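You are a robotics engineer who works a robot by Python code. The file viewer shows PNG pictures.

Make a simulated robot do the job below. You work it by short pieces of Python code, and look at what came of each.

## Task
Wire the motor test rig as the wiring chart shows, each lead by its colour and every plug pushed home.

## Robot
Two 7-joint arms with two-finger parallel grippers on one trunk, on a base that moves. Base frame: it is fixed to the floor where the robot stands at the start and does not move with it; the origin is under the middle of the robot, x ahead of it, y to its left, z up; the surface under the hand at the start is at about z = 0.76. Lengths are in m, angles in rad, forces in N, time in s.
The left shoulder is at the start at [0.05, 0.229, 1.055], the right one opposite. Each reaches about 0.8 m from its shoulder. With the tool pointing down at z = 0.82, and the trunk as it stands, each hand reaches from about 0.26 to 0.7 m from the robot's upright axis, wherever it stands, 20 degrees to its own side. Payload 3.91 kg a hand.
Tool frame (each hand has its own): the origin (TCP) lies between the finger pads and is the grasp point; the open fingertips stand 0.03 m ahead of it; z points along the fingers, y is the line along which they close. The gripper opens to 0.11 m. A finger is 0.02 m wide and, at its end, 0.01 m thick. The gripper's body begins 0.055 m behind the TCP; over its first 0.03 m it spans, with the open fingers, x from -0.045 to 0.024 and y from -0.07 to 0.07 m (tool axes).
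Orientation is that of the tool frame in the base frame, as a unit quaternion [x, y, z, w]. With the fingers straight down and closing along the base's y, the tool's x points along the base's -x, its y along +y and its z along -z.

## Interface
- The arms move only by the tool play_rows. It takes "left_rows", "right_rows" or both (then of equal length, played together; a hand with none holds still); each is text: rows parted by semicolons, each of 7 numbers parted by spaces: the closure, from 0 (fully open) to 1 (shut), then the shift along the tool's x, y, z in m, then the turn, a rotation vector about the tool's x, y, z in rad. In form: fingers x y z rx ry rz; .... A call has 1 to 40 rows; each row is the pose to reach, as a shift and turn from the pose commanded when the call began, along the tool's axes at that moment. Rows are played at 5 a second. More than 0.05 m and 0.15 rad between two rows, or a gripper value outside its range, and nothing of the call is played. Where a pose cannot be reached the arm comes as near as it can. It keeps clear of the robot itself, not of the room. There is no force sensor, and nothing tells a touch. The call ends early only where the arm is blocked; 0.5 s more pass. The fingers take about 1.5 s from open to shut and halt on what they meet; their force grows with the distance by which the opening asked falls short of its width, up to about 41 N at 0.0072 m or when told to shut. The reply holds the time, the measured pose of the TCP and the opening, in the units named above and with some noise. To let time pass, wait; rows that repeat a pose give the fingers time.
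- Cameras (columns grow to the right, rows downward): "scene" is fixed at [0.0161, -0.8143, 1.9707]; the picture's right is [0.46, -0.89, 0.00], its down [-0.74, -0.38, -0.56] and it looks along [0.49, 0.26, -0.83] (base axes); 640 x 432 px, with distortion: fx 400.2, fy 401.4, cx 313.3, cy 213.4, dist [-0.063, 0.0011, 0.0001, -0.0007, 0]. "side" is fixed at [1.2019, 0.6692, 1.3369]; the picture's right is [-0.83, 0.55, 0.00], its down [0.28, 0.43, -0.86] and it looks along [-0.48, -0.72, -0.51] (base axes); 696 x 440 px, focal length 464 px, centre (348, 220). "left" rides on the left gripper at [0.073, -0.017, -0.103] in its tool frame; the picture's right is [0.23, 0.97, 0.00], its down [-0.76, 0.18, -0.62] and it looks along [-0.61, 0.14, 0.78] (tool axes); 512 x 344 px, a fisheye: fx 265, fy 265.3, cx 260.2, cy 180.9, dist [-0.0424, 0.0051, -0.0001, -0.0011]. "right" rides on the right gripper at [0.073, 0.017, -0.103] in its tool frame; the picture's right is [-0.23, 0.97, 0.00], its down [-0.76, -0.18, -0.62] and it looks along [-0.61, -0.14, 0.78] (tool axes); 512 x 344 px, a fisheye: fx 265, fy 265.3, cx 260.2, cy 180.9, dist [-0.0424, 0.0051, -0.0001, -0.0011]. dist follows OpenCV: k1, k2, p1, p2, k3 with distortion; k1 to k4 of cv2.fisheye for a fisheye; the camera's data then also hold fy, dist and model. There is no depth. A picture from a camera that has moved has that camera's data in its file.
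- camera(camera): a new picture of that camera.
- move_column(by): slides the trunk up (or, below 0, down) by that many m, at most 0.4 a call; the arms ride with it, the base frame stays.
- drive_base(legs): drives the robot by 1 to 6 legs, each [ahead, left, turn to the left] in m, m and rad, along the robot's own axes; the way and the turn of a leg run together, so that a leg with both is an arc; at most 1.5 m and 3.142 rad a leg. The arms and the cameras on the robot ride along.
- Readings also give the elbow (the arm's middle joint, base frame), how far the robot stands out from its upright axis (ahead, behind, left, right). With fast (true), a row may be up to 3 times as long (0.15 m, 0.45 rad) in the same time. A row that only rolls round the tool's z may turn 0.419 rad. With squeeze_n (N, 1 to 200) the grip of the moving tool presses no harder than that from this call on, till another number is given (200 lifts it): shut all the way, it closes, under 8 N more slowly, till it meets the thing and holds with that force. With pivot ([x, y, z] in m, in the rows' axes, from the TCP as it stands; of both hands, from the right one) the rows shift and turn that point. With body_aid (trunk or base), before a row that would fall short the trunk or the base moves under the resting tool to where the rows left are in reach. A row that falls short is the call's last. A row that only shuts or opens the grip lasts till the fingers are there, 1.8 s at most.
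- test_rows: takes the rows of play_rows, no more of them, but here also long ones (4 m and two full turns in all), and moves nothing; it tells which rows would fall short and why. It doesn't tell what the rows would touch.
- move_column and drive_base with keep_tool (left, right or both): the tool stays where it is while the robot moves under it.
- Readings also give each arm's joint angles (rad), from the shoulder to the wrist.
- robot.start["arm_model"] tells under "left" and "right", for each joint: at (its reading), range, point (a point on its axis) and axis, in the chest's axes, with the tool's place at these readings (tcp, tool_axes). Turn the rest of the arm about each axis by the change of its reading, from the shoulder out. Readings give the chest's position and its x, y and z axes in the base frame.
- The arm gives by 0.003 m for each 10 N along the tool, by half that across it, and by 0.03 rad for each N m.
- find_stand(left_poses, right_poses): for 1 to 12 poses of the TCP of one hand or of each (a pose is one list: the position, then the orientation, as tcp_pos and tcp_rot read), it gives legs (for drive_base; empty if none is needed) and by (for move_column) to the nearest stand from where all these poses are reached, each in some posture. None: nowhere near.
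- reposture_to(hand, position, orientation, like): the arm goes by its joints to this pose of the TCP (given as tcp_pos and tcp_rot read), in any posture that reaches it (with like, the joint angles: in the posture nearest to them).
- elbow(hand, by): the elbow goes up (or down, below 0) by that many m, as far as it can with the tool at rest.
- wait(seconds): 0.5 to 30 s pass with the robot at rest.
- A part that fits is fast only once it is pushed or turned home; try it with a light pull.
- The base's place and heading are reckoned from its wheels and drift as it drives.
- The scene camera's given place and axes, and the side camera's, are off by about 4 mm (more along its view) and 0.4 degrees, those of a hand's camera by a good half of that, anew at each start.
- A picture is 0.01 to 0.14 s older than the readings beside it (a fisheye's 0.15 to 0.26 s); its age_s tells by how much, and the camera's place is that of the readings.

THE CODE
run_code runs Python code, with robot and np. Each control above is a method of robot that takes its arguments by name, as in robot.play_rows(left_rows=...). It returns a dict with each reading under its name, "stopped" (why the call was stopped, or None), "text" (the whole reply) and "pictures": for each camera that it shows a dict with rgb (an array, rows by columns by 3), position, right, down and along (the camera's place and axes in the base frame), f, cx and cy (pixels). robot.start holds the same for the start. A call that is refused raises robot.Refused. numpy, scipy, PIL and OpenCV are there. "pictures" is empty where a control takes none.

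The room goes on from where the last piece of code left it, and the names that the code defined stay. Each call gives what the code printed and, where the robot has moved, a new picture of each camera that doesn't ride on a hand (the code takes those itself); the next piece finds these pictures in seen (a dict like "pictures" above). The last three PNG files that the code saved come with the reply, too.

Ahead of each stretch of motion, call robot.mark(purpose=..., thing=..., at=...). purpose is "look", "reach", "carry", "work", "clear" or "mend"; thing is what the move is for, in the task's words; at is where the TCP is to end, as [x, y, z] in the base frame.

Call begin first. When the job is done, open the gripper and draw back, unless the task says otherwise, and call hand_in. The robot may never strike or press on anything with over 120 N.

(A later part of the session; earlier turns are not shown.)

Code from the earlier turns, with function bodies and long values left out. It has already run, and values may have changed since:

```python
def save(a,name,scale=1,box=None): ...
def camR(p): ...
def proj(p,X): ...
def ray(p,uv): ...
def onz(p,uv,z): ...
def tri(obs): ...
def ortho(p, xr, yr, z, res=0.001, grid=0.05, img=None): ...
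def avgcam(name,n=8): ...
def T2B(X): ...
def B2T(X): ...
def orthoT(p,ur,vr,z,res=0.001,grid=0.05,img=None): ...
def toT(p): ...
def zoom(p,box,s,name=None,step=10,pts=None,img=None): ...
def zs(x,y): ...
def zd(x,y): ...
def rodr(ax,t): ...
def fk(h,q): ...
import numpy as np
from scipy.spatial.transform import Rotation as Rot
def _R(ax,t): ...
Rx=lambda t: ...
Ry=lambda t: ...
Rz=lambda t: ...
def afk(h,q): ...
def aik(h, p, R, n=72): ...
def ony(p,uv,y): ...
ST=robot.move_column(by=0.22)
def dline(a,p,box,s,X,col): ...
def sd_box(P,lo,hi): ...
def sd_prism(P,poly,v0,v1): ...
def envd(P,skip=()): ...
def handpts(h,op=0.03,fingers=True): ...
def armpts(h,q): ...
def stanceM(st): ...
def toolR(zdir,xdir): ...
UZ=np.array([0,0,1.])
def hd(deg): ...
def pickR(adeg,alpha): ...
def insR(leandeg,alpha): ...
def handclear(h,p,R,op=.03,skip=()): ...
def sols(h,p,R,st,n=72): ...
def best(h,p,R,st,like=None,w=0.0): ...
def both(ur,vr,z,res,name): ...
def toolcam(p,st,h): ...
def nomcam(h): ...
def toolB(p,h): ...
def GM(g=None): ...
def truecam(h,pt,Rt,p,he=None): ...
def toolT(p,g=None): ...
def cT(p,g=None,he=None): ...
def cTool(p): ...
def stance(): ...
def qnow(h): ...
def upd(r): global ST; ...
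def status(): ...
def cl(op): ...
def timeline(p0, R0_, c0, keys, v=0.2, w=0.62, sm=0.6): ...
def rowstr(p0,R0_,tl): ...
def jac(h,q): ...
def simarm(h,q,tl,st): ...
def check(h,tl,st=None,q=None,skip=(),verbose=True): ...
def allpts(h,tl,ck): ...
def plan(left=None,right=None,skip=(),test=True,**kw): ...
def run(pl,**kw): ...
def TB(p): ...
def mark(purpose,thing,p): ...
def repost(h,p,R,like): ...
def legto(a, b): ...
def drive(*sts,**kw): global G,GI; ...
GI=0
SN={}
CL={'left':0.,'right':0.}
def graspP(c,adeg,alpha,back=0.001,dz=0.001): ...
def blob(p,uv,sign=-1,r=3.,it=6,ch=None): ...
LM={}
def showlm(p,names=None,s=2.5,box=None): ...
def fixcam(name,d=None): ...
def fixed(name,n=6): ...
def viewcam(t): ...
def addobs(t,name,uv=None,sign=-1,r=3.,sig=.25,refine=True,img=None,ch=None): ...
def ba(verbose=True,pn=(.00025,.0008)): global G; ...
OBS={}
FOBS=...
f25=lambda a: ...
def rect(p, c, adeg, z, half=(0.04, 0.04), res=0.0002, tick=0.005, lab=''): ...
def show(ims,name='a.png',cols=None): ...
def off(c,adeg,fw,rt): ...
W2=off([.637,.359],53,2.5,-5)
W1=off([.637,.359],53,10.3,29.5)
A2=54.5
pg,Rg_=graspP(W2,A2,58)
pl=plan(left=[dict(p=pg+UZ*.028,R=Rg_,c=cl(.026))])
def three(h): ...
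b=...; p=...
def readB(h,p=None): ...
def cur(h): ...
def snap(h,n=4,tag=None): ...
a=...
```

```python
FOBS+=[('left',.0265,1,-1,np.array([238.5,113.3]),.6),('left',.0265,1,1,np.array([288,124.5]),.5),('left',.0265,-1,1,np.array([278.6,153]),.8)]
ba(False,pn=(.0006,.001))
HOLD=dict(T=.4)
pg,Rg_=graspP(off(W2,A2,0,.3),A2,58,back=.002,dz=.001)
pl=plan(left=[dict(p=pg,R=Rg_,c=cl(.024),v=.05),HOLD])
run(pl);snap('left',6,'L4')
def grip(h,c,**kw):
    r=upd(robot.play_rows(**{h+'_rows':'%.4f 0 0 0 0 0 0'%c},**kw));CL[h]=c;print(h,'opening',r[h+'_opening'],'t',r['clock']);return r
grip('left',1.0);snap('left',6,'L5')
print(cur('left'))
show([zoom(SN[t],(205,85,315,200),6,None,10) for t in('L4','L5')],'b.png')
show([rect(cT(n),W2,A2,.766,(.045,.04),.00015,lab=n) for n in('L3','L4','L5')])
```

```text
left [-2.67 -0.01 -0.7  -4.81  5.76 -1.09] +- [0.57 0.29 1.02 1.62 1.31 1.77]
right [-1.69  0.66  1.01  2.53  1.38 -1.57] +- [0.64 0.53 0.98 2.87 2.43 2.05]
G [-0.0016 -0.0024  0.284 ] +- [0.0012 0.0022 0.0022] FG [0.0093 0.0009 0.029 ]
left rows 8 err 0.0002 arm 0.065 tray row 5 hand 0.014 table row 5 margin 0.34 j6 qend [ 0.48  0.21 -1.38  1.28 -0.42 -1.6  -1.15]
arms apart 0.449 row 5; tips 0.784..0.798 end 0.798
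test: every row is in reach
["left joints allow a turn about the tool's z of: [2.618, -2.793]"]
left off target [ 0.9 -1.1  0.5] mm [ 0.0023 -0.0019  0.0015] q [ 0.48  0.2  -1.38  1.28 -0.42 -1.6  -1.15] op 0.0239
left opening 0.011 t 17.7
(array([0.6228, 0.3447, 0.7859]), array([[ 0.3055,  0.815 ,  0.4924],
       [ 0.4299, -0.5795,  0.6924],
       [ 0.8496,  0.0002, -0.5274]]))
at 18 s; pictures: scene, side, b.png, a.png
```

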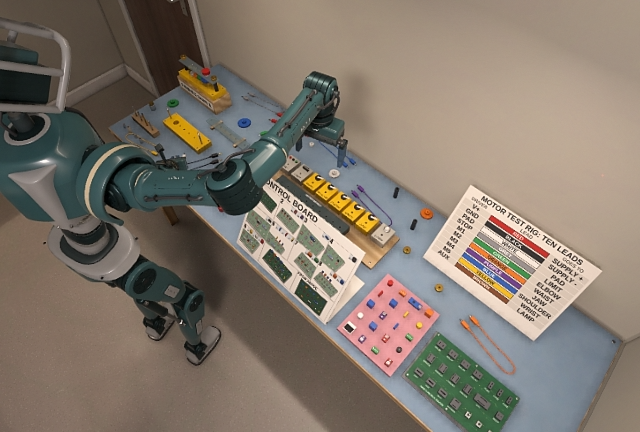

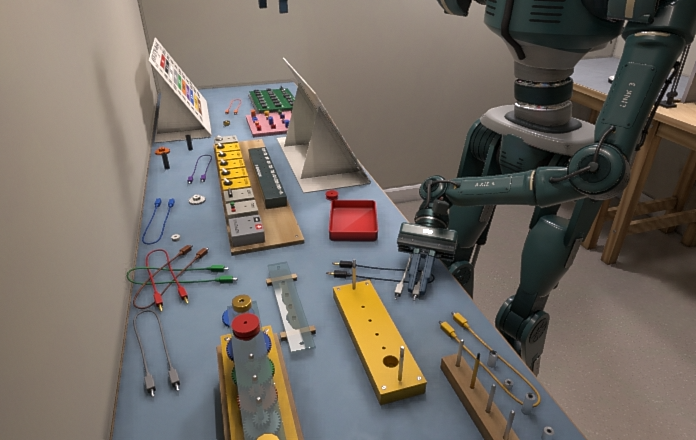

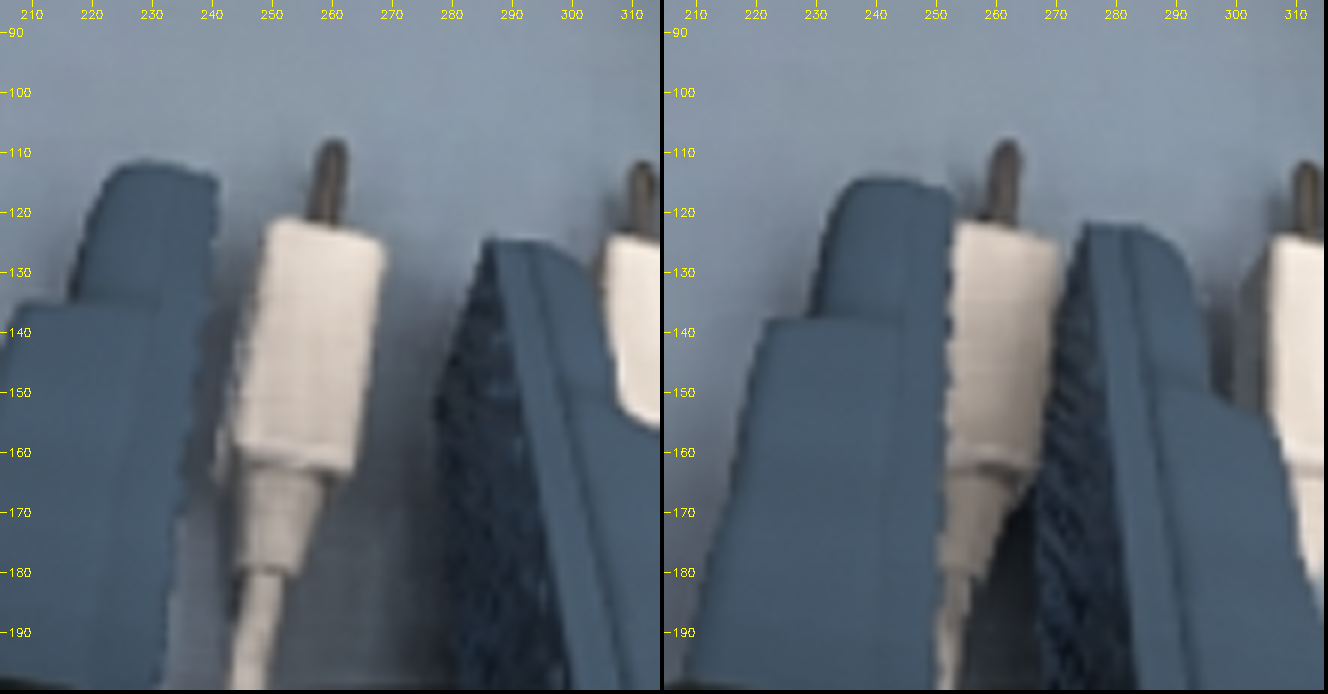

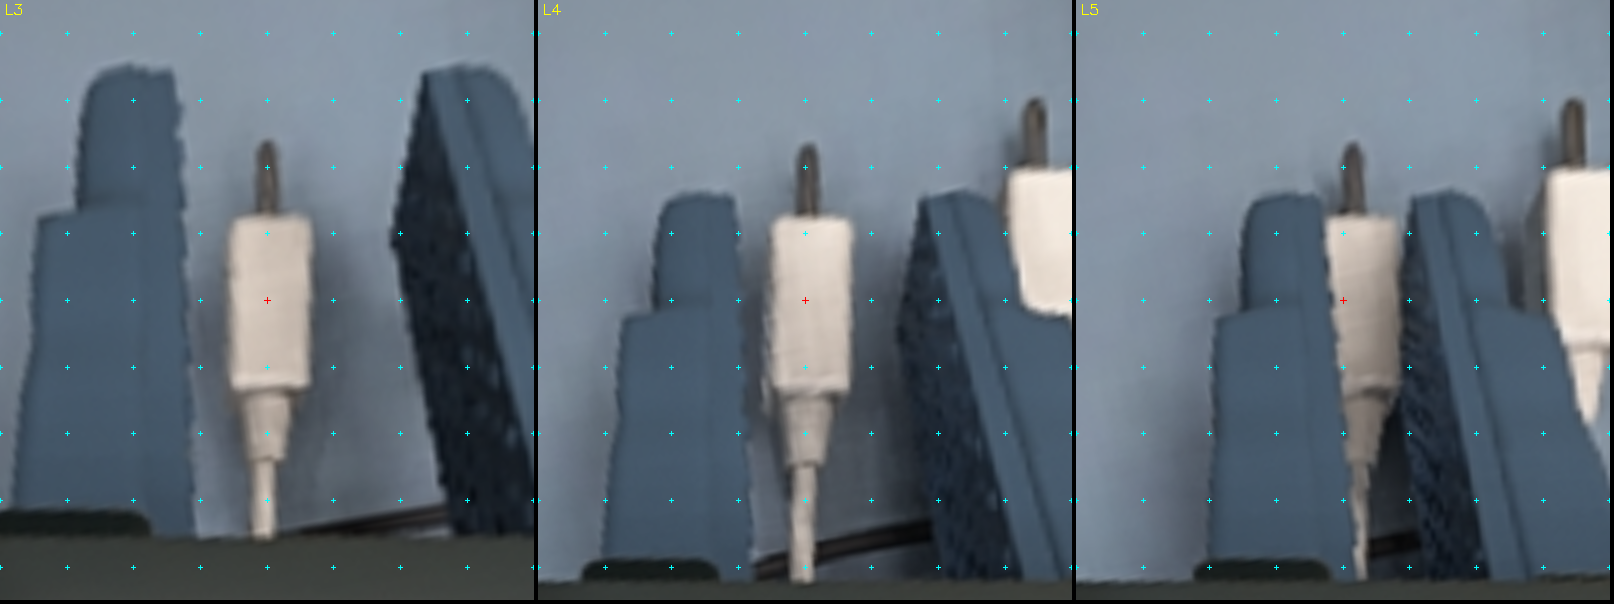

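```python
p,R=cur('left')
tipw=onz(cT('L5'),(261.8,108.0),.766);TIP={'left':R.T@(tipw-p)};AX={'left':R.T@(-np.cross(UZ,R[:,1]))};AX['left']=R.T@hd(np.degrees(np.arctan2(R[1,2],R[0,2])))
print('tip in tool',TIP['left'],AX['left'])
def insRh(h,leandeg):
    a=AX[h];return insR(leandeg,np.degrees(np.arctan2(a[2],a[0])))
def tipP(h,tip,R): return np.asarray(tip,float)-R@TIP[h]
st=stance()
for name,keys in {
 'direct':[dict(p=p+UZ*.05),dict(p=tipP('left',[.70,.30,1.05],insRh('left',100)),R=insRh('left',100))],
 'yawfirst':[dict(p=p+UZ*.05),dict(p=np.array([.60,.46,.93]),R=pickR(0,55)),dict(p=tipP('left',[.70,.30,1.05],insRh('left',100)),R=insRh('left',100))],
 'pitchfirst':[dict(p=p+UZ*.05),dict(p=np.array([.62,.46,.93]),R=pickR(30,10)),dict(p=tipP('left',[.70,.30,1.05],insRh('left',100)),R=insRh('left',100))]}.items():
    tl=timeline(p,R,1,keys);print(name);ck=check('left',tl);print(ck['Q'][::3].round(2))
```

```text
tip in tool [ 0.0073 -0.0003  0.0495] [0.5274 0.0001 0.8496]
direct
left rows 19 err 0.0001 arm 0.066 tray row 0 hand 0.017 table row 0 margin 0.03 j6 qend [ 0.84  0.17 -0.36  1.52  1.07 -1.97 -0.93]
[[ 0.48  0.2  -1.38  1.29 -0.42 -1.61 -1.15]
 [ 0.52  0.27 -1.25  1.59 -0.27 -1.75 -1.28]
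 [ 0.55  0.26 -0.98  1.72  0.03 -1.84 -1.33]
 [ 0.6   0.18 -0.69  1.73  0.31 -1.96 -1.33]
 [ 0.75  0.21 -0.57  1.66  0.74 -1.97 -1.12]
 [ 0.83  0.19 -0.41  1.55  1.03 -1.97 -0.96]
 [ 0.84  0.17 -0.36  1.52  1.07 -1.97 -0.93]]
yawfirst
left rows 30 err 0.0002 arm 0.066 tray row 0 hand 0.017 table row 0 margin 0.32 j6 qend [ 1.17  0.55 -1.02  1.52  1.61 -1.49 -0.81]
[[ 0.48  0.2  -1.38  1.29 -0.42 -1.61 -1.15]
 [ 0.52  0.41 -1.39  1.66 -0.38 -1.64 -1.32]
 [ 0.6   0.77 -1.44  1.95 -0.31 -1.29 -1.47]
 [ 0.72  1.1  -1.47  2.06 -0.18 -0.78 -1.63]
 [ 0.88  1.08 -1.45  2.11  0.26 -0.89 -1.69]
 [ 1.    0.97 -1.37  2.08  0.66 -1.11 -1.59]
 [ 1.08  0.84 -1.27  1.97  0.99 -1.28 -1.43]
 [ 1.13  0.73 -1.17  1.82  1.24 -1.4  -1.24]
 [ 1.16  0.63 -1.09  1.66  1.45 -1.47 -1.04]
 [ 1.17  0.55 -1.02  1.53  1.6  -1.49 -0.83]]
pitchfirst
left rows 24 err 0.0001 arm 0.066 tray row 0 hand 0.017 table row 0 margin 0.13 j6 qend [ 0.89  0.28 -0.51  1.52  1.21 -1.86 -0.87]
[[ 0.48  0.2  -1.38  1.29 -0.42 -1.61 -1.15]
 [ 0.53  0.37 -1.29  1.64 -0.24 -1.68 -1.37]
 [ 0.6   0.6  -1.11  1.84  0.25 -1.58 -1.69]
 [ 0.7   0.73 -0.94  1.79  0.77 -1.57 -2.05]
 [ 0.78  0.62 -0.82  1.69  0.98 -1.73 -1.86]
 [ 0.84  0.49 -0.71  1.6   1.1  -1.84 -1.54]
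 [ 0.87  0.38 -0.59  1.54  1.18 -1.88 -1.19]
 [ 0.89  0.29 -0.51  1.52  1.21 -1.86 -0.88]]
at 18 s; pictures: none, as the robot has not moved
```

```python
pr,Rr=cur('right');pg1,Rg1=graspP(W1,A2,58,back=.002)
AX['right']=AX['left'].copy();TIP['right']=TIP['left'].copy()
Rins=insRh('right',-80)
tail=[dict(p=pg1+UZ*.04,R=Rg1),dict(p=pg1),dict(p=pg1+UZ*.06),dict(p=tipP('right',[.716,.134,1.05],Rins),R=Rins)]
for name,mid in {'via+':[dict(p=np.array([.70,-.02,1.19]),R=pickR(125,10)),dict(p=np.array([.63,.2,1.0]),R=pickR(75,40))],
                 'via-':[dict(p=np.array([.70,-.02,1.19]),R=pickR(-70,10)),dict(p=np.array([.63,.2,1.0]),R=pickR(10,40))]}.items():
    tl=timeline(pr,Rr,0,mid+tail);print(name);ck=check('right',tl);print(ck['Q'][::4].round(2))
```

```text
via+
right rows 51 err 0.4384 arm 0.089 sign row 40 hand 0.018 ybase row 25 margin -1.71 j1 qend [-2.86  2.52  1.93  2.47  2.79  1.35  3.31]
[[-0.24  1.96  0.25  1.45  1.94 -1.61 -0.01]
 [-0.3   2.08  0.29  1.67  2.1  -1.51  0.65]
 [-0.42  2.29  0.36  1.82  2.32 -1.3   1.33]
 [-0.55  2.49  0.43  1.96  2.5  -0.92  1.9 ]
 [-0.94  2.53  0.64  2.12  1.87 -0.37  2.93]
 [-1.16  2.53  0.55  2.17  2.79  0.28  2.12]
 [-1.16  2.53  0.54  2.15  2.79  0.38  2.27]
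 [-1.16  2.53  0.55  2.14  2.79  0.4   2.43]
 [-1.16  2.53  0.51  2.14  2.79  0.41  2.91]
 [-1.16  2.53  0.45  2.18  2.79  0.49  2.91]
 [-2.28  2.32  1.41  2.08  2.79  0.76  2.91]
 [-2.86  2.52  1.95  2.32  2.79  1.24  2.87]
 [-2.86  2.52  1.93  2.47  2.79  1.34  3.3 ]]
via-
right rows 59 err 0.3750 arm 0.129 sign row 34 hand 0.019 ybase row 33 margin 0.03 j1 qend [-1.11  2.39  0.9   1.8   2.27 -0.75 -0.84]
[[-0.24  1.96  0.26  1.45  1.94 -1.61 -0.02]
 [-0.3   2.02  0.34  1.67  1.96 -1.57 -0.2 ]
 [-0.44  2.16  0.48  1.84  2.   -1.49 -0.42]
 [-0.58  2.34  0.65  1.93  2.03 -1.4  -0.66]
 [-0.76  2.52  0.83  2.06  1.84 -1.3  -0.73]
 [-1.07  2.52  1.04  2.23  1.36 -1.33 -0.77]
 [-1.07  2.52  0.89  2.36  0.96 -1.1  -0.97]
 [-1.07  2.52  0.67  2.34  0.45 -0.76 -1.08]
 [-1.07  2.52  0.52  2.28 -0.12 -0.5  -1.  ]
 [-1.07  2.52  0.54  2.21 -0.13 -0.39 -0.89]
 [-1.07  2.52  0.6   2.22  0.27 -0.44 -0.75]
 [-1.07  2.52  0.67  2.18  0.71 -0.45 -0.66]
 [-1.07  2.52  0.73  2.09  1.27 -0.45 -0.7 ]
 [-1.07  2.52  0.78  1.93  1.92 -0.52 -0.86]
 [-1.11  2.39  0.9   1.81  2.26 -0.74 -0.84]]
at 18 s; pictures: none, as the robot has not moved
```

```python
def checkj(h,q0,q1,st=None,op=.11,n=30):
    st=stance() if st is None else st;Rs,ts=stanceM(st);Q=np.linspace(q0,q1,n);p,R,E,W=afk(h,Q);p=p@Rs.T+ts;R=Rs@R
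    P,r=armpts(h,Q);D,N=envd(P@Rs.T+ts);D=D-r[:,None];hc=min(handclear(h,a,b,op)[0] for a,b in zip(p,R))
    d=(p[-1]-p[0]);t=np.clip((p-p[0])@d/(d@d),0,1);dev=np.linalg.norm(p-p[0]-t[:,None]*d,axis=1).max()
    return dict(arm=round(D.min(),3),hand=round(hc,3),dev=round(dev,3),sink=round(min(p[0,2],p[-1,2])-p[:,2].min(),3)),p
for dz,bk in((.12,.03),(.25,.03),(.38,0)):
    pre=pg1+UZ*dz-hd(A2)*bk
    Q,m,c=sols('right',pre,Rg1,stance(),24)
    for q,mm,cc in zip(Q,m,c):
        if mm>.3 and cc>.04: print(dz,q.round(2),round(mm,2),round(cc,3),checkj('right',qnow('right'),q)[0])
```

```text
0.12 [ 1.35  0.12 -2.25  1.7  -0.13 -0.9  -1.15] 0.31 0.109 {'arm': np.float64(-0.041), 'hand': np.float64(-0.065), 'dev': np.float64(0.285), 'sink': np.float64(0.08)}
0.12 [ 1.18  0.23 -2.05  1.7  -0.14 -0.88 -1.4 ] 0.52 0.066 {'arm': np.float64(-0.047), 'hand': np.float64(-0.063), 'dev': np.float64(0.29), 'sink': np.float64(0.082)}
0.12 [ 1.    0.3  -1.82  1.7  -0.14 -0.85 -1.66] 0.7 0.045 {'arm': np.float64(-0.056), 'hand': np.float64(-0.062), 'dev': np.float64(0.295), 'sink': np.float64(0.087)}
0.12 [ 0.79  0.32 -1.58  1.7  -0.13 -0.82 -1.93] 0.72 0.053 {'arm': np.float64(-0.061), 'hand': np.float64(-0.066), 'dev': np.float64(0.301), 'sink': np.float64(0.097)}
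0.12 [ 0.59  0.3  -1.34  1.7  -0.11 -0.8  -2.2 ] 0.7 0.072 {'arm': np.float64(-0.068), 'hand': np.float64(-0.07), 'dev': np.float64(0.307), 'sink': np.float64(0.108)}
0.12 [ 0.4   0.24 -1.11  1.7  -0.08 -0.78 -2.48] 0.52 0.057 {'arm': np.float64(-0.066), 'hand': np.float64(-0.079), 'dev': np.float64(0.314), 'sink': np.float64(0.121)}
0.25 [ 1.7   0.17 -2.17  1.98  0.19 -0.94 -1.22] 0.4 0.13 {'arm': np.float64(0.041), 'hand': np.float64(-0.021), 'dev': np.float64(0.229), 'sink': np.float64(0.097)}
0.25 [ 1.51  0.28 -1.98  1.98  0.2  -0.99 -1.49] 0.53 0.13 {'arm': np.float64(0.033), 'hand': np.float64(-0.029), 'dev': np.float64(0.235), 'sink': np.float64(0.104)}
0.25 [ 1.29  0.34 -1.76  1.98  0.2  -1.03 -1.74] 0.53 0.089 {'arm': np.float64(0.022), 'hand': np.float64(-0.037), 'dev': np.float64(0.242), 'sink': np.float64(0.113)}
0.25 [ 1.06  0.36 -1.54  1.98  0.19 -1.08 -1.99] 0.53 0.051 {'arm': np.float64(0.008), 'hand': np.float64(-0.046), 'dev': np.float64(0.252), 'sink': np.float64(0.126)}
0.25 [ 0.83  0.33 -1.31  1.98  0.16 -1.11 -2.24] 0.53 0.049 {'arm': np.float64(-0.008), 'hand': np.float64(-0.054), 'dev': np.float64(0.264), 'sink': np.float64(0.142)}
0.25 [ 0.62  0.25 -1.1   1.98  0.13 -1.15 -2.48] 0.52 0.067 {'arm': np.float64(-0.026), 'hand': np.float64(-0.063), 'dev': np.float64(0.277), 'sink': np.float64(0.16)}
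0.38 [ 2.2   0.08 -2.2   1.97  0.58 -0.68 -1.15] 0.37 0.097 {'arm': np.float64(0.119), 'hand': np.float64(0.032), 'dev': np.float64(0.193), 'sink': np.float64(0.131)}
0.38 [ 2.02  0.19 -2.02  1.97  0.64 -0.81 -1.41] 0.54 0.129 {'arm': np.float64(0.116), 'hand': np.float64(0.02), 'dev': np.float64(0.194), 'sink': np.float64(0.136)}
0.38 [ 1.81  0.26 -1.83  1.97  0.65 -0.94 -1.65] 0.54 0.151 {'arm': np.float64(0.108), 'hand': np.float64(0.008), 'dev': np.float64(0.197), 'sink': np.float64(0.143)}
0.38 [ 1.59  0.29 -1.62  1.97  0.62 -1.07 -1.86] 0.54 0.153 {'arm': np.float64(0.092), 'hand': np.float64(-0.004), 'dev': np.float64(0.205), 'sink': np.float64(0.154)}
0.38 [ 1.37  0.28 -1.4   1.97  0.57 -1.2  -2.06] 0.54 0.116 {'arm': np.float64(0.071), 'hand': np.float64(-0.015), 'dev': np.float64(0.216), 'sink': np.float64(0.17)}
0.38 [ 1.15  0.22 -1.2   1.97  0.49 -1.31 -2.26] 0.54 0.072 {'arm': np.float64(0.052), 'hand': np.float64(-0.027), 'dev': np.float64(0.231), 'sink': np.float64(0.188)}
0.38 [ 0.96  0.13 -1.01  1.97  0.39 -1.4  -2.46] 0.53 0.062 {'arm': np.float64(0.047), 'hand': np.float64(-0.037), 'dev': np.float64(0.249), 'sink': np.float64(0.209)}
0.38 [ 0.79 -0.   -0.85  1.97  0.28 -1.48 -2.67] 0.33 0.067 {'arm': np.float64(0.034), 'hand': np.float64(-0.045), 'dev': np.float64(0.269), 'sink': np.float64(0.232)}
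0.38 [ 2.2   0.08 -2.2   1.97 -2.56  0.68  1.99] 0.3 0.097 {'arm': np.float64(0.119), 'hand': np.float64(0.078), 'dev': np.float64(0.232), 'sink': np.float64(0.038)}
0.38 [ 2.02  0.19 -2.02  1.97 -2.5   0.81  1.73] 0.36 0.129 {'arm': np.float64(0.116), 'hand': np.float64(0.082), 'dev': np.float64(0.224), 'sink': np.float64(0.028)}
0.38 [ 1.81  0.26 -1.83  1.97 -2.49  0.94  1.5 ] 0.37 0.151 {'arm': np.float64(0.108), 'hand': np.float64(0.087), 'dev': np.float64(0.216), 'sink': np.float64(0.019)}
0.38 [ 1.59  0.29 -1.62  1.97 -2.52  1.07  1.29] 0.34 0.153 {'arm': np.float64(0.092), 'hand': np.float64(0.09), 'dev': np.float64(0.208), 'sink': np.float64(0.015)}
at 18 s; pictures: none, as the robot has not moved
```

```python
out=[]
for pos in([.72,.05,1.25],[.72,.12,1.2],[.72,-.02,1.3],[.68,.15,1.15]):
  for ad,al in((0,30),(20,50),(40,58),(-30,30),(20,70)):
    R=pickR(ad,al);pos=np.array(pos);Q,m,c=sols('right',pos,R,stance(),18)
    for q,mm,cc in zip(Q,m,c):
        if mm>.3 and cc>.08 and q[1]<1.3 and q[2]<0:
            r_,_=checkj('right',qnow('right'),q,n=14)
            if r_['hand']>.06 and r_['dev']<.17 and r_['sink']<.05: out.append((np.abs(q-qnow('right')).sum(),pos,ad,al,q,r_))
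out.sort(key=lambda x:x[0])
for o in out[:8]:
    R=pickR(o[2],o[3]);tl=timeline(o[1],R,0,[dict(p=pg1+UZ*.12-hd(A2)*.03,R=Rg1)]+tail)
    print(o[1:4],o[4].round(2),{k:float(v) for k,v in o[5].items()});check('right',tl,q=o[4])
```

```text
at 18 s; pictures: none, as the robot has not moved
```

```python
out=[]
for pos in([.72,.05,1.25],[.72,.12,1.2],[.72,-.02,1.32],[.68,.15,1.15],[.62,.1,1.25]):
  for ad,al in((0,30),(20,50),(40,58),(-30,30),(20,70)):
    R=pickR(ad,al);pos=np.array(pos);Q,m,c=sols('right',pos,R,stance(),18)
    for q,mm,cc in zip(Q,m,c):
        if mm>.25 and cc>.05 and q[1]<1.3 and q[2]<0:
            r_,_=checkj('right',qnow('right'),q,n=14)
            out.append((-min(r_['hand'],r_['arm'],.1)*3+r_['dev']+r_['sink'],pos,ad,al,q,r_))
out.sort(key=lambda x:x[0]);print(len(out))
for o in out[:8]:
    R=pickR(o[2],o[3]);tl=timeline(o[1],R,0,[dict(p=pg1+UZ*.12-hd(A2)*.03,R=Rg1)]+tail)
    print(o[1:4],o[4].round(2),{k:float(v) for k,v in o[5].items()});check('right',tl,q=o[4])
Q,m,c=sols('right',pr,Rr,stance(),36)
for q,mm,cc in zip(Q,m,c):
    if q[5]<0: print(q.round(2),round(mm,2),round(cc,3),afk('right',q)[2].round(2))
```

```text
42
(array([ 0.72, -0.02,  1.32]), 0, 30) [ 2.45  0.96 -1.88  2.01  1.69 -1.6  -1.88] {'arm': 0.229, 'hand': 0.125, 'dev': 0.08, 'sink': 0.051}
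right rows 42 err 0.0001 arm 0.063 tray row 17 hand 0.017 ybase row 17 margin 0.19 j4 qend [ 1.52  0.88 -1.55  1.8   1.84 -1.09 -0.61]
(array([0.62, 0.1 , 1.25]), 0, 30) [ 2.38  0.57 -1.82  2.23  1.72 -1.49 -1.29] {'arm': 0.183, 'hand': 0.111, 'dev': 0.09, 'sink': 0.074}
right rows 39 err 0.0001 arm 0.065 tray row 14 hand 0.018 ybase row 14 margin 0.14 j3 qend [ 1.77  0.85 -1.88  1.8   2.01 -0.92 -0.69]
(array([0.62, 0.1 , 1.25]), 0, 30) [ 2.7   0.44 -2.15  2.23  1.89 -1.18 -1.36] {'arm': 0.186, 'hand': 0.115, 'dev': 0.094, 'sink': 0.072}
right rows 39 err 0.0001 arm 0.065 tray row 14 hand 0.018 ybase row 14 margin 0.03 j3 qend [ 1.9   0.81 -2.06  1.8   2.12 -0.84 -0.75]
(array([ 0.72, -0.02,  1.32]), -30, 30) [ 2.64  0.72 -2.18  1.92  1.81 -1.62 -1.4 ] {'arm': 0.211, 'hand': 0.108, 'dev': 0.116, 'sink': 0.077}
right rows 42 err 0.0001 arm 0.063 tray row 17 hand 0.017 ybase row 17 margin 0.04 j3 qend [ 1.89  0.82 -2.04  1.8   2.11 -0.85 -0.74]
(array([0.72, 0.12, 1.2 ]), 20, 50) [ 1.82  0.76 -1.65  2.25 -2.24  1.43  1.5 ] {'arm': 0.166, 'hand': 0.148, 'dev': 0.176, 'sink': 0.031}
right rows 38 err 0.1025 arm 0.126 sign row 20 hand 0.019 ybase row 13 margin 0.04 j5 qend [ 1.72  0.86 -1.81  1.8  -1.17  0.96  2.48]
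(array([ 0.72, -0.02,  1.32]), 0, 30) [ 2.45  0.96 -1.88  2.01 -1.45  1.6   1.26] {'arm': 0.229, 'hand': 0.176, 'dev': 0.209, 'sink': 0.0}
right rows 42 err 0.1072 arm 0.113 sign row 25 hand 0.017 ybase row 17 margin 0.05 j3 qend [ 1.62  0.87 -1.69  1.8  -1.23  1.02  2.5 ]
(array([0.62, 0.1 , 1.25]), -30, 30) [ 2.55  0.34 -2.04  2.07  1.96 -1.48 -0.9 ] {'arm': 0.168, 'hand': 0.093, 'dev': 0.102, 'sink': 0.086}
right rows 41 err 0.0001 arm 0.063 tray row 16 hand 0.017 ybase row 16 margin 0.03 j3 qend [ 1.9   0.82 -2.05  1.8   2.12 -0.84 -0.74]
(array([0.72, 0.05, 1.25]), 0, 30) [ 2.08  0.81 -1.67  2.06 -1.66  1.62  1.5 ] {'arm': 0.191, 'hand': 0.174, 'dev': 0.202, 'sink': 0.007}
right rows 40 err 0.1069 arm 0.108 sign row 22 hand 0.019 ybase row 15 margin 0.04 j3 qend [ 1.62  0.87 -1.68  1.8  -1.24  1.02  2.5 ]
[ 2.47  1.37 -2.21  1.45  1.7  -1.84  0.04] 0.17 0.287 [ 0.11 -0.53  0.05]
[ 1.85  1.4  -1.47  1.45  1.57 -1.95  0.04] 0.05 0.26 [ 0.12 -0.53  0.02]
[ 1.62  0.05  1.19  1.45 -1.57 -1.95 -1.51] 0.06 0.143 [ 0.36 -0.26  0.02]
[ 1.73  0.01  1.32  1.45 -1.7  -1.83 -1.5 ] 0.18 0.137 [ 0.36 -0.25  0.05]
[ 1.84 -0.01  1.45  1.45 -1.83 -1.72 -1.47] 0.29 0.129 [ 0.35 -0.25  0.08]
[ 1.95 -0.01  1.59  1.45 -1.95 -1.61 -1.44] 0.39 0.121 [ 0.34 -0.24  0.12]
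[ 2.07 -0.    1.72  1.45 -2.08 -1.5  -1.39] 0.4 0.114 [ 0.32 -0.25  0.14]
[ 2.18  0.02  1.85  1.45 -2.22 -1.4  -1.32] 0.42 0.107 [ 0.31 -0.25  0.17]
[ 2.28  0.06  1.98  1.45 -2.36 -1.31 -1.24] 0.46 0.103 [ 0.29 -0.27  0.2 ]
[ 2.39  0.11  2.11  1.45 -2.52 -1.24 -1.15] 0.34 0.102 [ 0.27 -0.28  0.22]
[ 2.48  0.17  2.22  1.45 -2.69 -1.18 -1.04] 0.17 0.107 [ 0.25 -0.3   0.23]
[-0.3   2.52 -0.38  1.45  2.68 -1.18 -0.42] 0.05 0.193 [ 0.14 -0.42  0.23]
[-0.25  2.41 -0.28  1.45  2.52 -1.24 -0.31] 0.16 0.213 [ 0.12 -0.44  0.22]
[-0.21  2.3  -0.17  1.45  2.36 -1.32 -0.22] 0.27 0.232 [ 0.11 -0.46  0.2 ]
[-0.19  2.19 -0.06  1.45  2.21 -1.4  -0.14] 0.38 0.248 [ 0.1  -0.48  0.17]
[-0.19  2.07  0.08  1.45  2.08 -1.5  -0.07] 0.49 0.263 [ 0.1  -0.5   0.14]
[-0.24  1.96  0.25  1.45  1.95 -1.61 -0.02] 0.4 0.274 [ 0.1  -0.51  0.11]
[-0.36  1.85  0.5   1.45  1.82 -1.72  0.01] 0.29 0.282 [ 0.1  -0.52  0.08]
[-0.68  1.77  0.94  1.45  1.7  -1.84  0.04] 0.17 0.287 [ 0.11 -0.53  0.05]
at 18 s; pictures: none, as the robot has not moved
```

```python
mark('reach','white lead, second plug',pg1)
r=repost('right',np.array([.72,-.02,1.32]),pickR(0,30),[2.45,0.96,-1.88,2.01,1.69,-1.6,-1.88]);print(qnow('right'))
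snap('right',4,'R2')
p,R=cur('left')
pre1=pg1+UZ*.11-hd(A2)*.03
pl=plan(left=[dict(p=p+UZ*.05,v=.1),dict(p=np.array([.60,.46,.93]),R=pickR(0,55),v=.12)],right=[dict(p=np.array([.66,.16,1.08]),R=pickR(35,48),c=cl(.06)),dict(p=pre1,R=Rg1,c=cl(.04)),HOLD])
```

```text
[ 2.388  0.969 -1.801  2.011  1.663 -1.642 -1.876]
left rows 19 err 0.0002 arm 0.065 tray row 0 hand 0.016 table row 0 margin 0.31 j6 qend [ 0.75  1.16 -1.49  2.06 -0.17 -0.67 -1.66]
right rows 19 err 0.0002 arm 0.085 sign row 16 hand 0.094 post1 row 16 margin 0.14 j4 qend [ 1.26  0.17 -2.17  1.67 -0.16 -0.88 -1.24]
arms apart 0.079 row 16; tips 0.143..0.654 end 0.143
test: every row is in reach
at 23 s; pictures: scene, side
```

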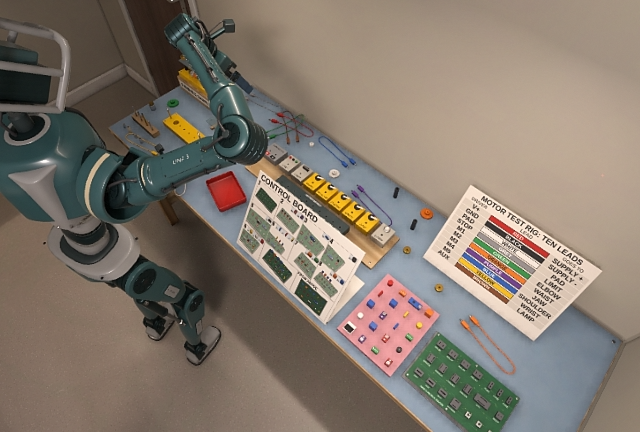

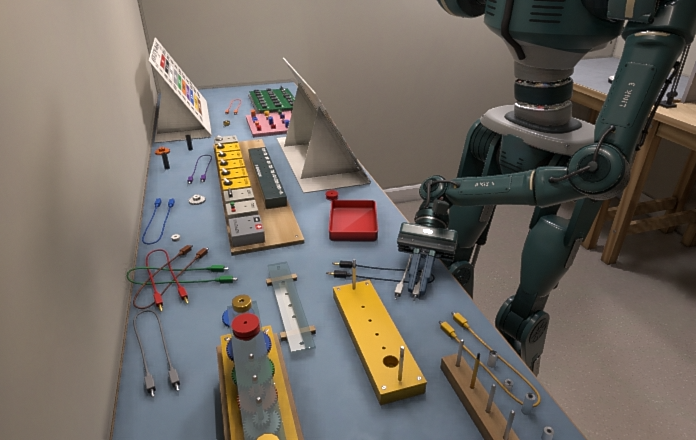

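```python
run(pl)
snap('left',6,'L6');snap('right',6,'R3')
show([zoom(SN['L6'],(0,0,512,260),2.5,None,50),zoom(SN['R3'],(0,0,512,260),2.5,None,50)],'a.png',1)
D=fixed('side');show([zoom(D,(330,130,560,340),5,None,20)],'b.png')
```

```text
["left joints allow a turn about the tool's z of: [1.92, -5.934]", "right joints allow a turn about the tool's z of: [3.665, -2.269]"]
left off target [-0.6 -0.7 -0.1] mm [-0.0016 -0.0042  0.0025] q [ 0.74  1.16 -1.48  2.06 -0.17 -0.68 -1.66] op 0.0108
right off target [-2.6 -0.   0.4] mm [ 0.0039  0.0005 -0.0001] q [ 1.25  0.17 -2.16  1.67 -0.16 -0.89 -1.25] op 0.0399
at 27 s; pictures: scene, side, a.png, b.png
```

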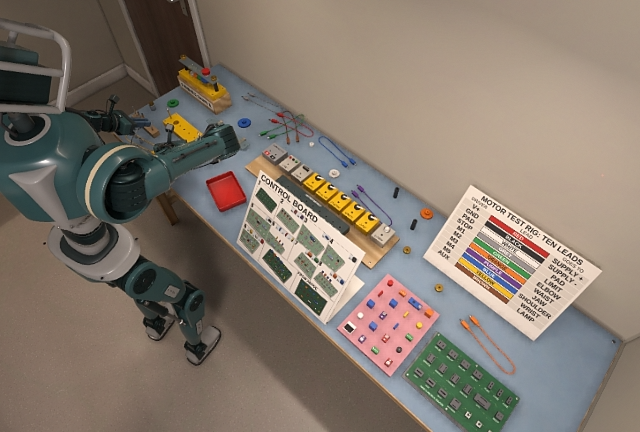

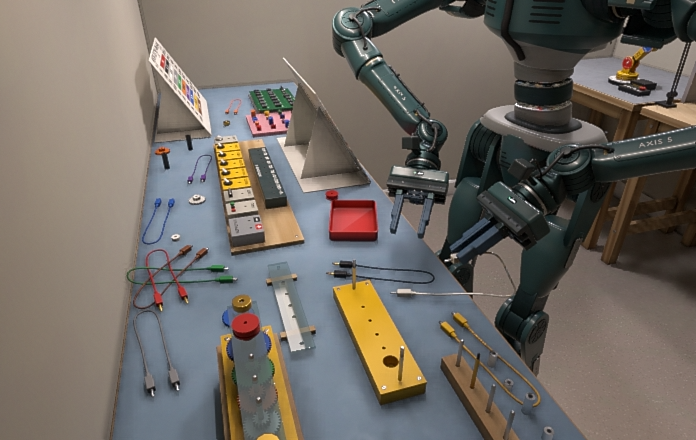

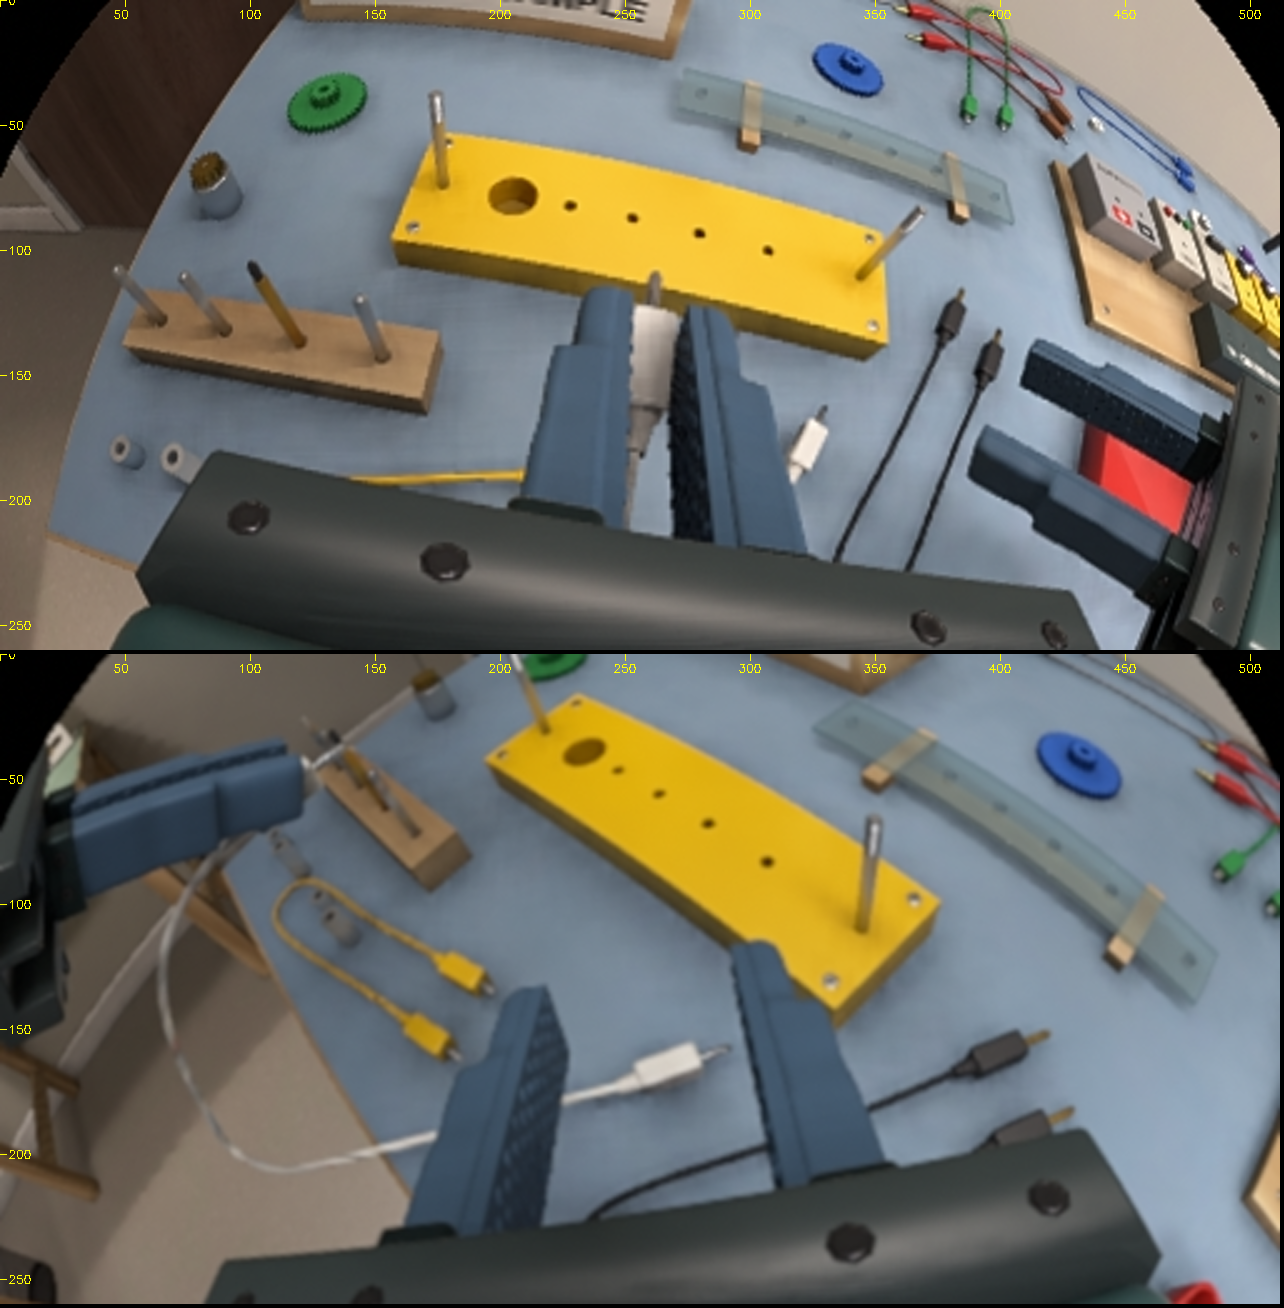

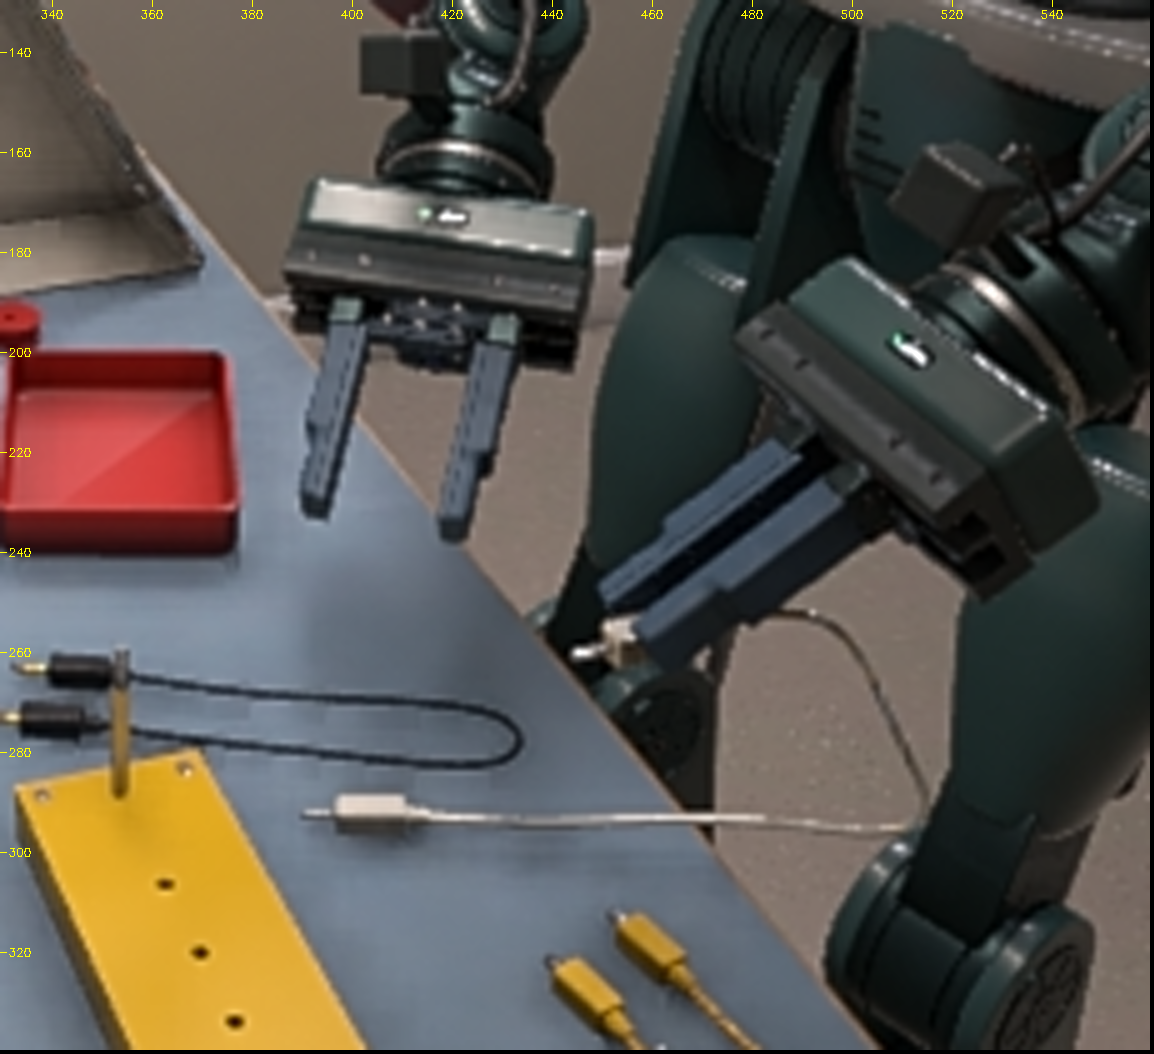

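```python
def autoobs(t,names,rphys,sign=-1,sig=.25,ch=None,maxd=4):
    p=viewcam(t)
    for n in names:
        X=LM[n];u=proj(p,X)
        if not(8<u[0]<p['rgb'].shape[1]-8 and 8<u[1]<255): continue
        r=max(np.linalg.norm(proj(p,X+np.array(d)*rphys)-u) for d in([1,0,0],[0,1,0]))+1.8
        addobs(t,n,None,sign,r,sig,ch=ch)
for t in('L6','R3'):
    autoobs(t,['yh0','yh1','yh2','yh3'],.003);autoobs(t,['yh4'],.013);autoobs(t,['ys0','ys1','ys2','ys3'],.003,1,.35,[-.5,0,1])
autoobs('L2',['ys0','ys1','ys2'],.003,1,.35,[-.5,0,1]);autoobs('L3',['ys0','ys1'],.003,1,.35,[-.5,0,1])
FOBS+=[('left',.011,1,-1,np.array([253,116.5]),.8),('left',.011,1,1,np.array([275,121.8]),.6)]
ba(pn=(.0006,.001))
X,e=tri([(cT('R3'),f25((668,1066-654))),(cT('L6'),f25((810,441))),(D,(404,292.5))]);print(X,e)
show([rect(p,X,-20,.766,(.045,.04),.00018,lab=n) for n,p in(('R3',cT('R3')),('L6',cT('L6')),('side',fixed('side')))])
show([zoom(SN['R3'],(175,100,345,215),7,None,10)],'b.png')
```

```text
skip L6 ys1 [344.6  91.4] [350.0106  87.0626] 1.5
skip L6 ys3 [178.5  57.3] [168.3462  52.6106] 9.25
skip R3 ys1 [361.4  91.4] [370.8851  77.8096] 1.0
skip R3 ys2 [201.5  41. ] [197.2232  30.7001] 2.5
skip R3 ys3 [230.7  20.5] [227.7961  12.541 ] 9.75
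skip L2 ys1 [355.7 124.2] [366.8802 123.059 ] 2.5
skip L2 ys2 [227.7  18. ] [226.3135   6.2649] 1.0
skip L3 ys1 [414.7 116. ] [421.6505 115.943 ] 11.25
L0 6 rms 0.14 {} [ 0.   0.  -0.1 -0.1  0.1  0. ]
L1 11 rms 0.19 {} [ 0.2  0.3  0.1 -0.3 -0.4 -0.2]
L2 7 rms 0.11 {} [-0.1  0.1  0.1  0.1 -0.1 -0.2]
L3 5 rms 0.25 {} [-0.  -0.4 -0.  -0.3  0.2  0.3]
L6 7 rms 0.20 {} [ 0.   0.2  0.1  0.2  0.1 -0.1]
R1b 18 rms 0.11 {} [-0.2 -0.  -0.   0.1  0.3 -0.3]
R3 6 rms 0.07 {} [ 0.1 -0.1 -0.2 -0.1 -0.2 -0.1]
scene 21 rms 0.32 {'PAD': [0.5, -1.0]} 
side 19 rms 0.36 {'ys0': [-0.6, 1.2]} 
left [-2.72 -0.13 -1.13 -3.87  6.27 -2.11] +- [0.51 0.26 0.86 1.41 1.22 1.57]
right [-1.59  0.55  1.07  1.33  2.59 -2.04] +- [0.59 0.49 0.84 2.26 2.03 1.76]
G [-0.0015 -0.002   0.2831] +- [0.0009 0.002  0.002 ] FG [0.0094 0.0009 0.0289]
[0.6598 0.3586 0.7691] [array([ 0.77, -0.4 ]), array([-1.67,  1.07]), array([-0.49, -0.87])]
at 27 s; pictures: a.png, b.png
```

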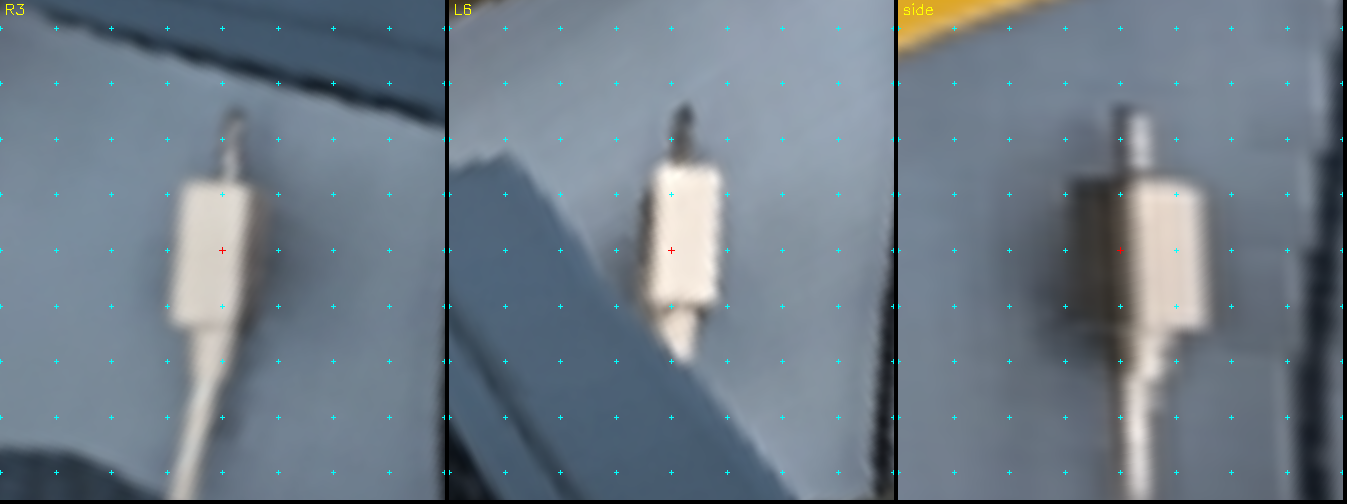

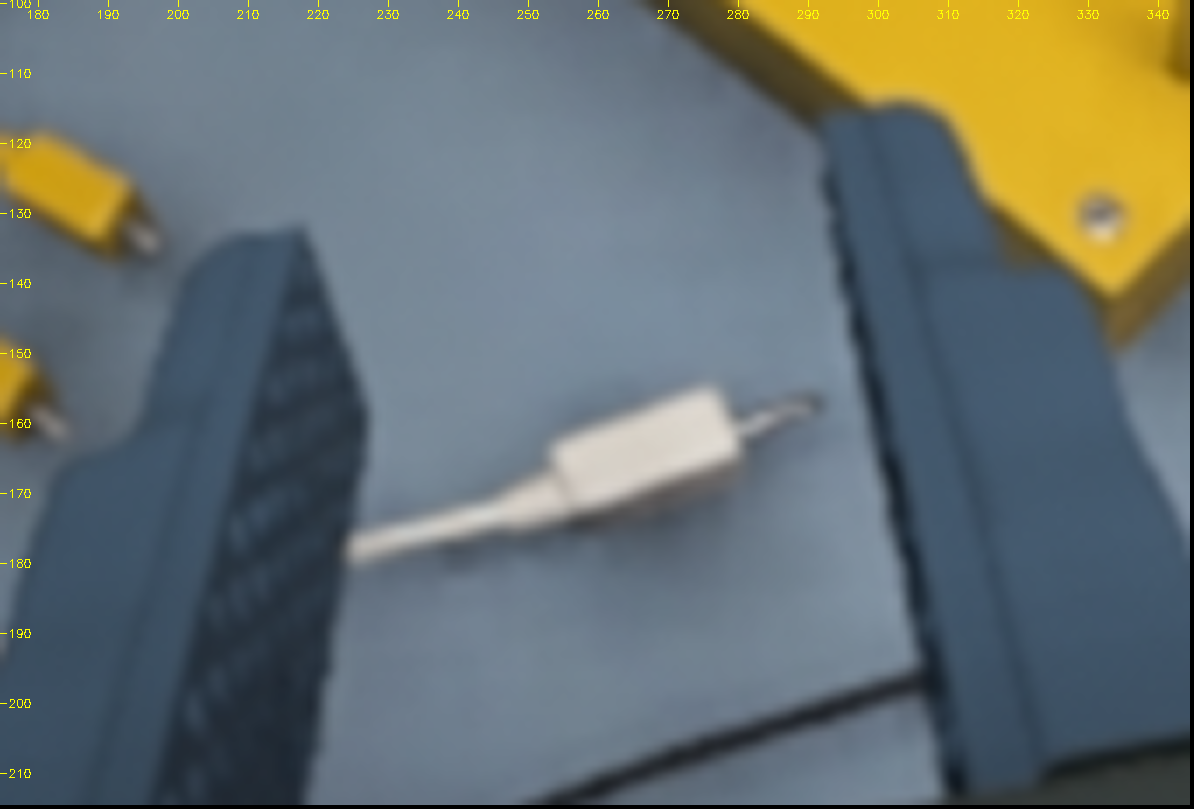

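```python
pL,RL=cur('left');pR,RR=cur('right')
RLi=insRh('left',100);RRi=insRh('right',-80)
pl=plan(left=[dict(p=np.array([.63,.42,1.06]),R=pickR(0,45),v=.1),dict(p=tipP('left',[.68,.38,1.13],RLi),R=RLi,w=.5),HOLD],
        right=[dict(p=np.array([.66,.17,.98]),R=pickR(40,40)),dict(p=tipP('right',[.69,.12,1.0],RRi),R=RRi),HOLD])
```

```text
left rows 33 err 0.0001 arm 0.228 rack row 0 hand 0.101 rack row 0 margin 0.27 j4 qend [ 1.39  0.74 -1.08  1.5   1.85 -1.59 -0.9 ]
right rows 33 err 0.0000 arm 0.083 sign row 0 hand 0.073 sign row 25 margin 0.38 j3 qend [ 1.57  0.93 -1.78  1.91  1.82 -0.89 -0.62]
arms apart 0.079 row 0; tips 0.143..0.303 end 0.303
test: every row is in reach
at 27 s; pictures: scene, side
```

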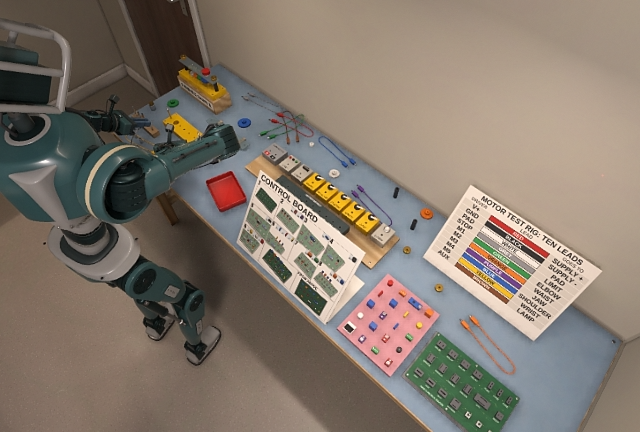

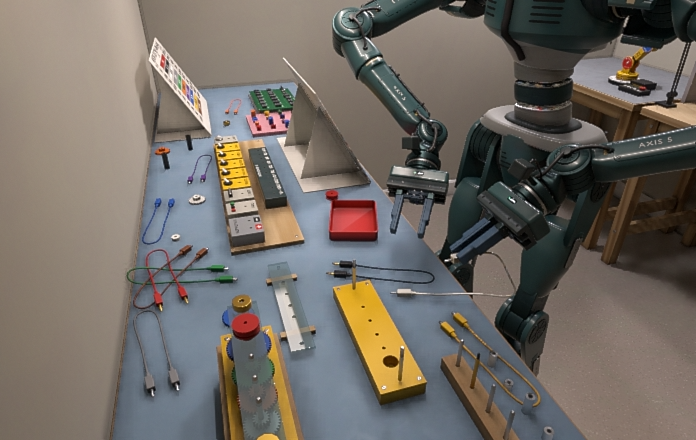

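```python
pl=plan(left=[dict(p=np.array([.64,.39,1.06]),R=pickR(5,45),v=.1),dict(p=tipP('left',[.68,.36,1.13],RLi),R=RLi,w=.5),HOLD],
        right=[dict(p=np.array([.66,.17,.98]),R=pickR(40,40)),dict(p=tipP('right',[.69,.12,1.0],RRi),R=RRi),HOLD],test=False)
mark('carry','white lead',tipP('left',[.68,.36,1.13],RLi))
run(pl)
snap('left',4,'L7');snap('right',4,'R4')
show([zoom(SN['L7'],(0,0,512,260),2.5,None,50),zoom(SN['R4'],(0,0,512,260),2.5,None,50)],'a.png',1)
D=fixed('side');S=fixed('scene');show([zoom(D,(330,0,560,300),3.5,None,20),zoom(S,(90,60,260,260),5,None,20)],'b.png')
```

```text
left rows 33 err 0.0000 arm 0.228 rack row 0 hand 0.101 rack row 0 margin 0.27 j4 qend [ 1.29  0.67 -0.92  1.53  1.75 -1.66 -0.83]
right rows 33 err 0.0000 arm 0.083 sign row 0 hand 0.073 sign row 25 margin 0.38 j3 qend [ 1.57  0.93 -1.78  1.91  1.82 -0.89 -0.62]
arms apart 0.078 row 0; tips 0.143..0.285 end 0.285
["left joints allow a turn about the tool's z of: [2.094, -3.84]", "right joints allow a turn about the tool's z of: [4.014, -2.269]"]
left off target [ 0.4  2.3 -1.4] mm [-0.0059  0.0043 -0.0058] q [ 1.3   0.68 -0.96  1.51  1.77 -1.64 -0.85] op 0.0108
right off target [ 0.9  1.9 -1.6] mm [-0.0047  0.0031  0.0062] q [ 1.58  0.91 -1.8   1.89  1.83 -0.89 -0.63] op 0.0399
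at 36 s; pictures: scene, side, a.png, b.png
```

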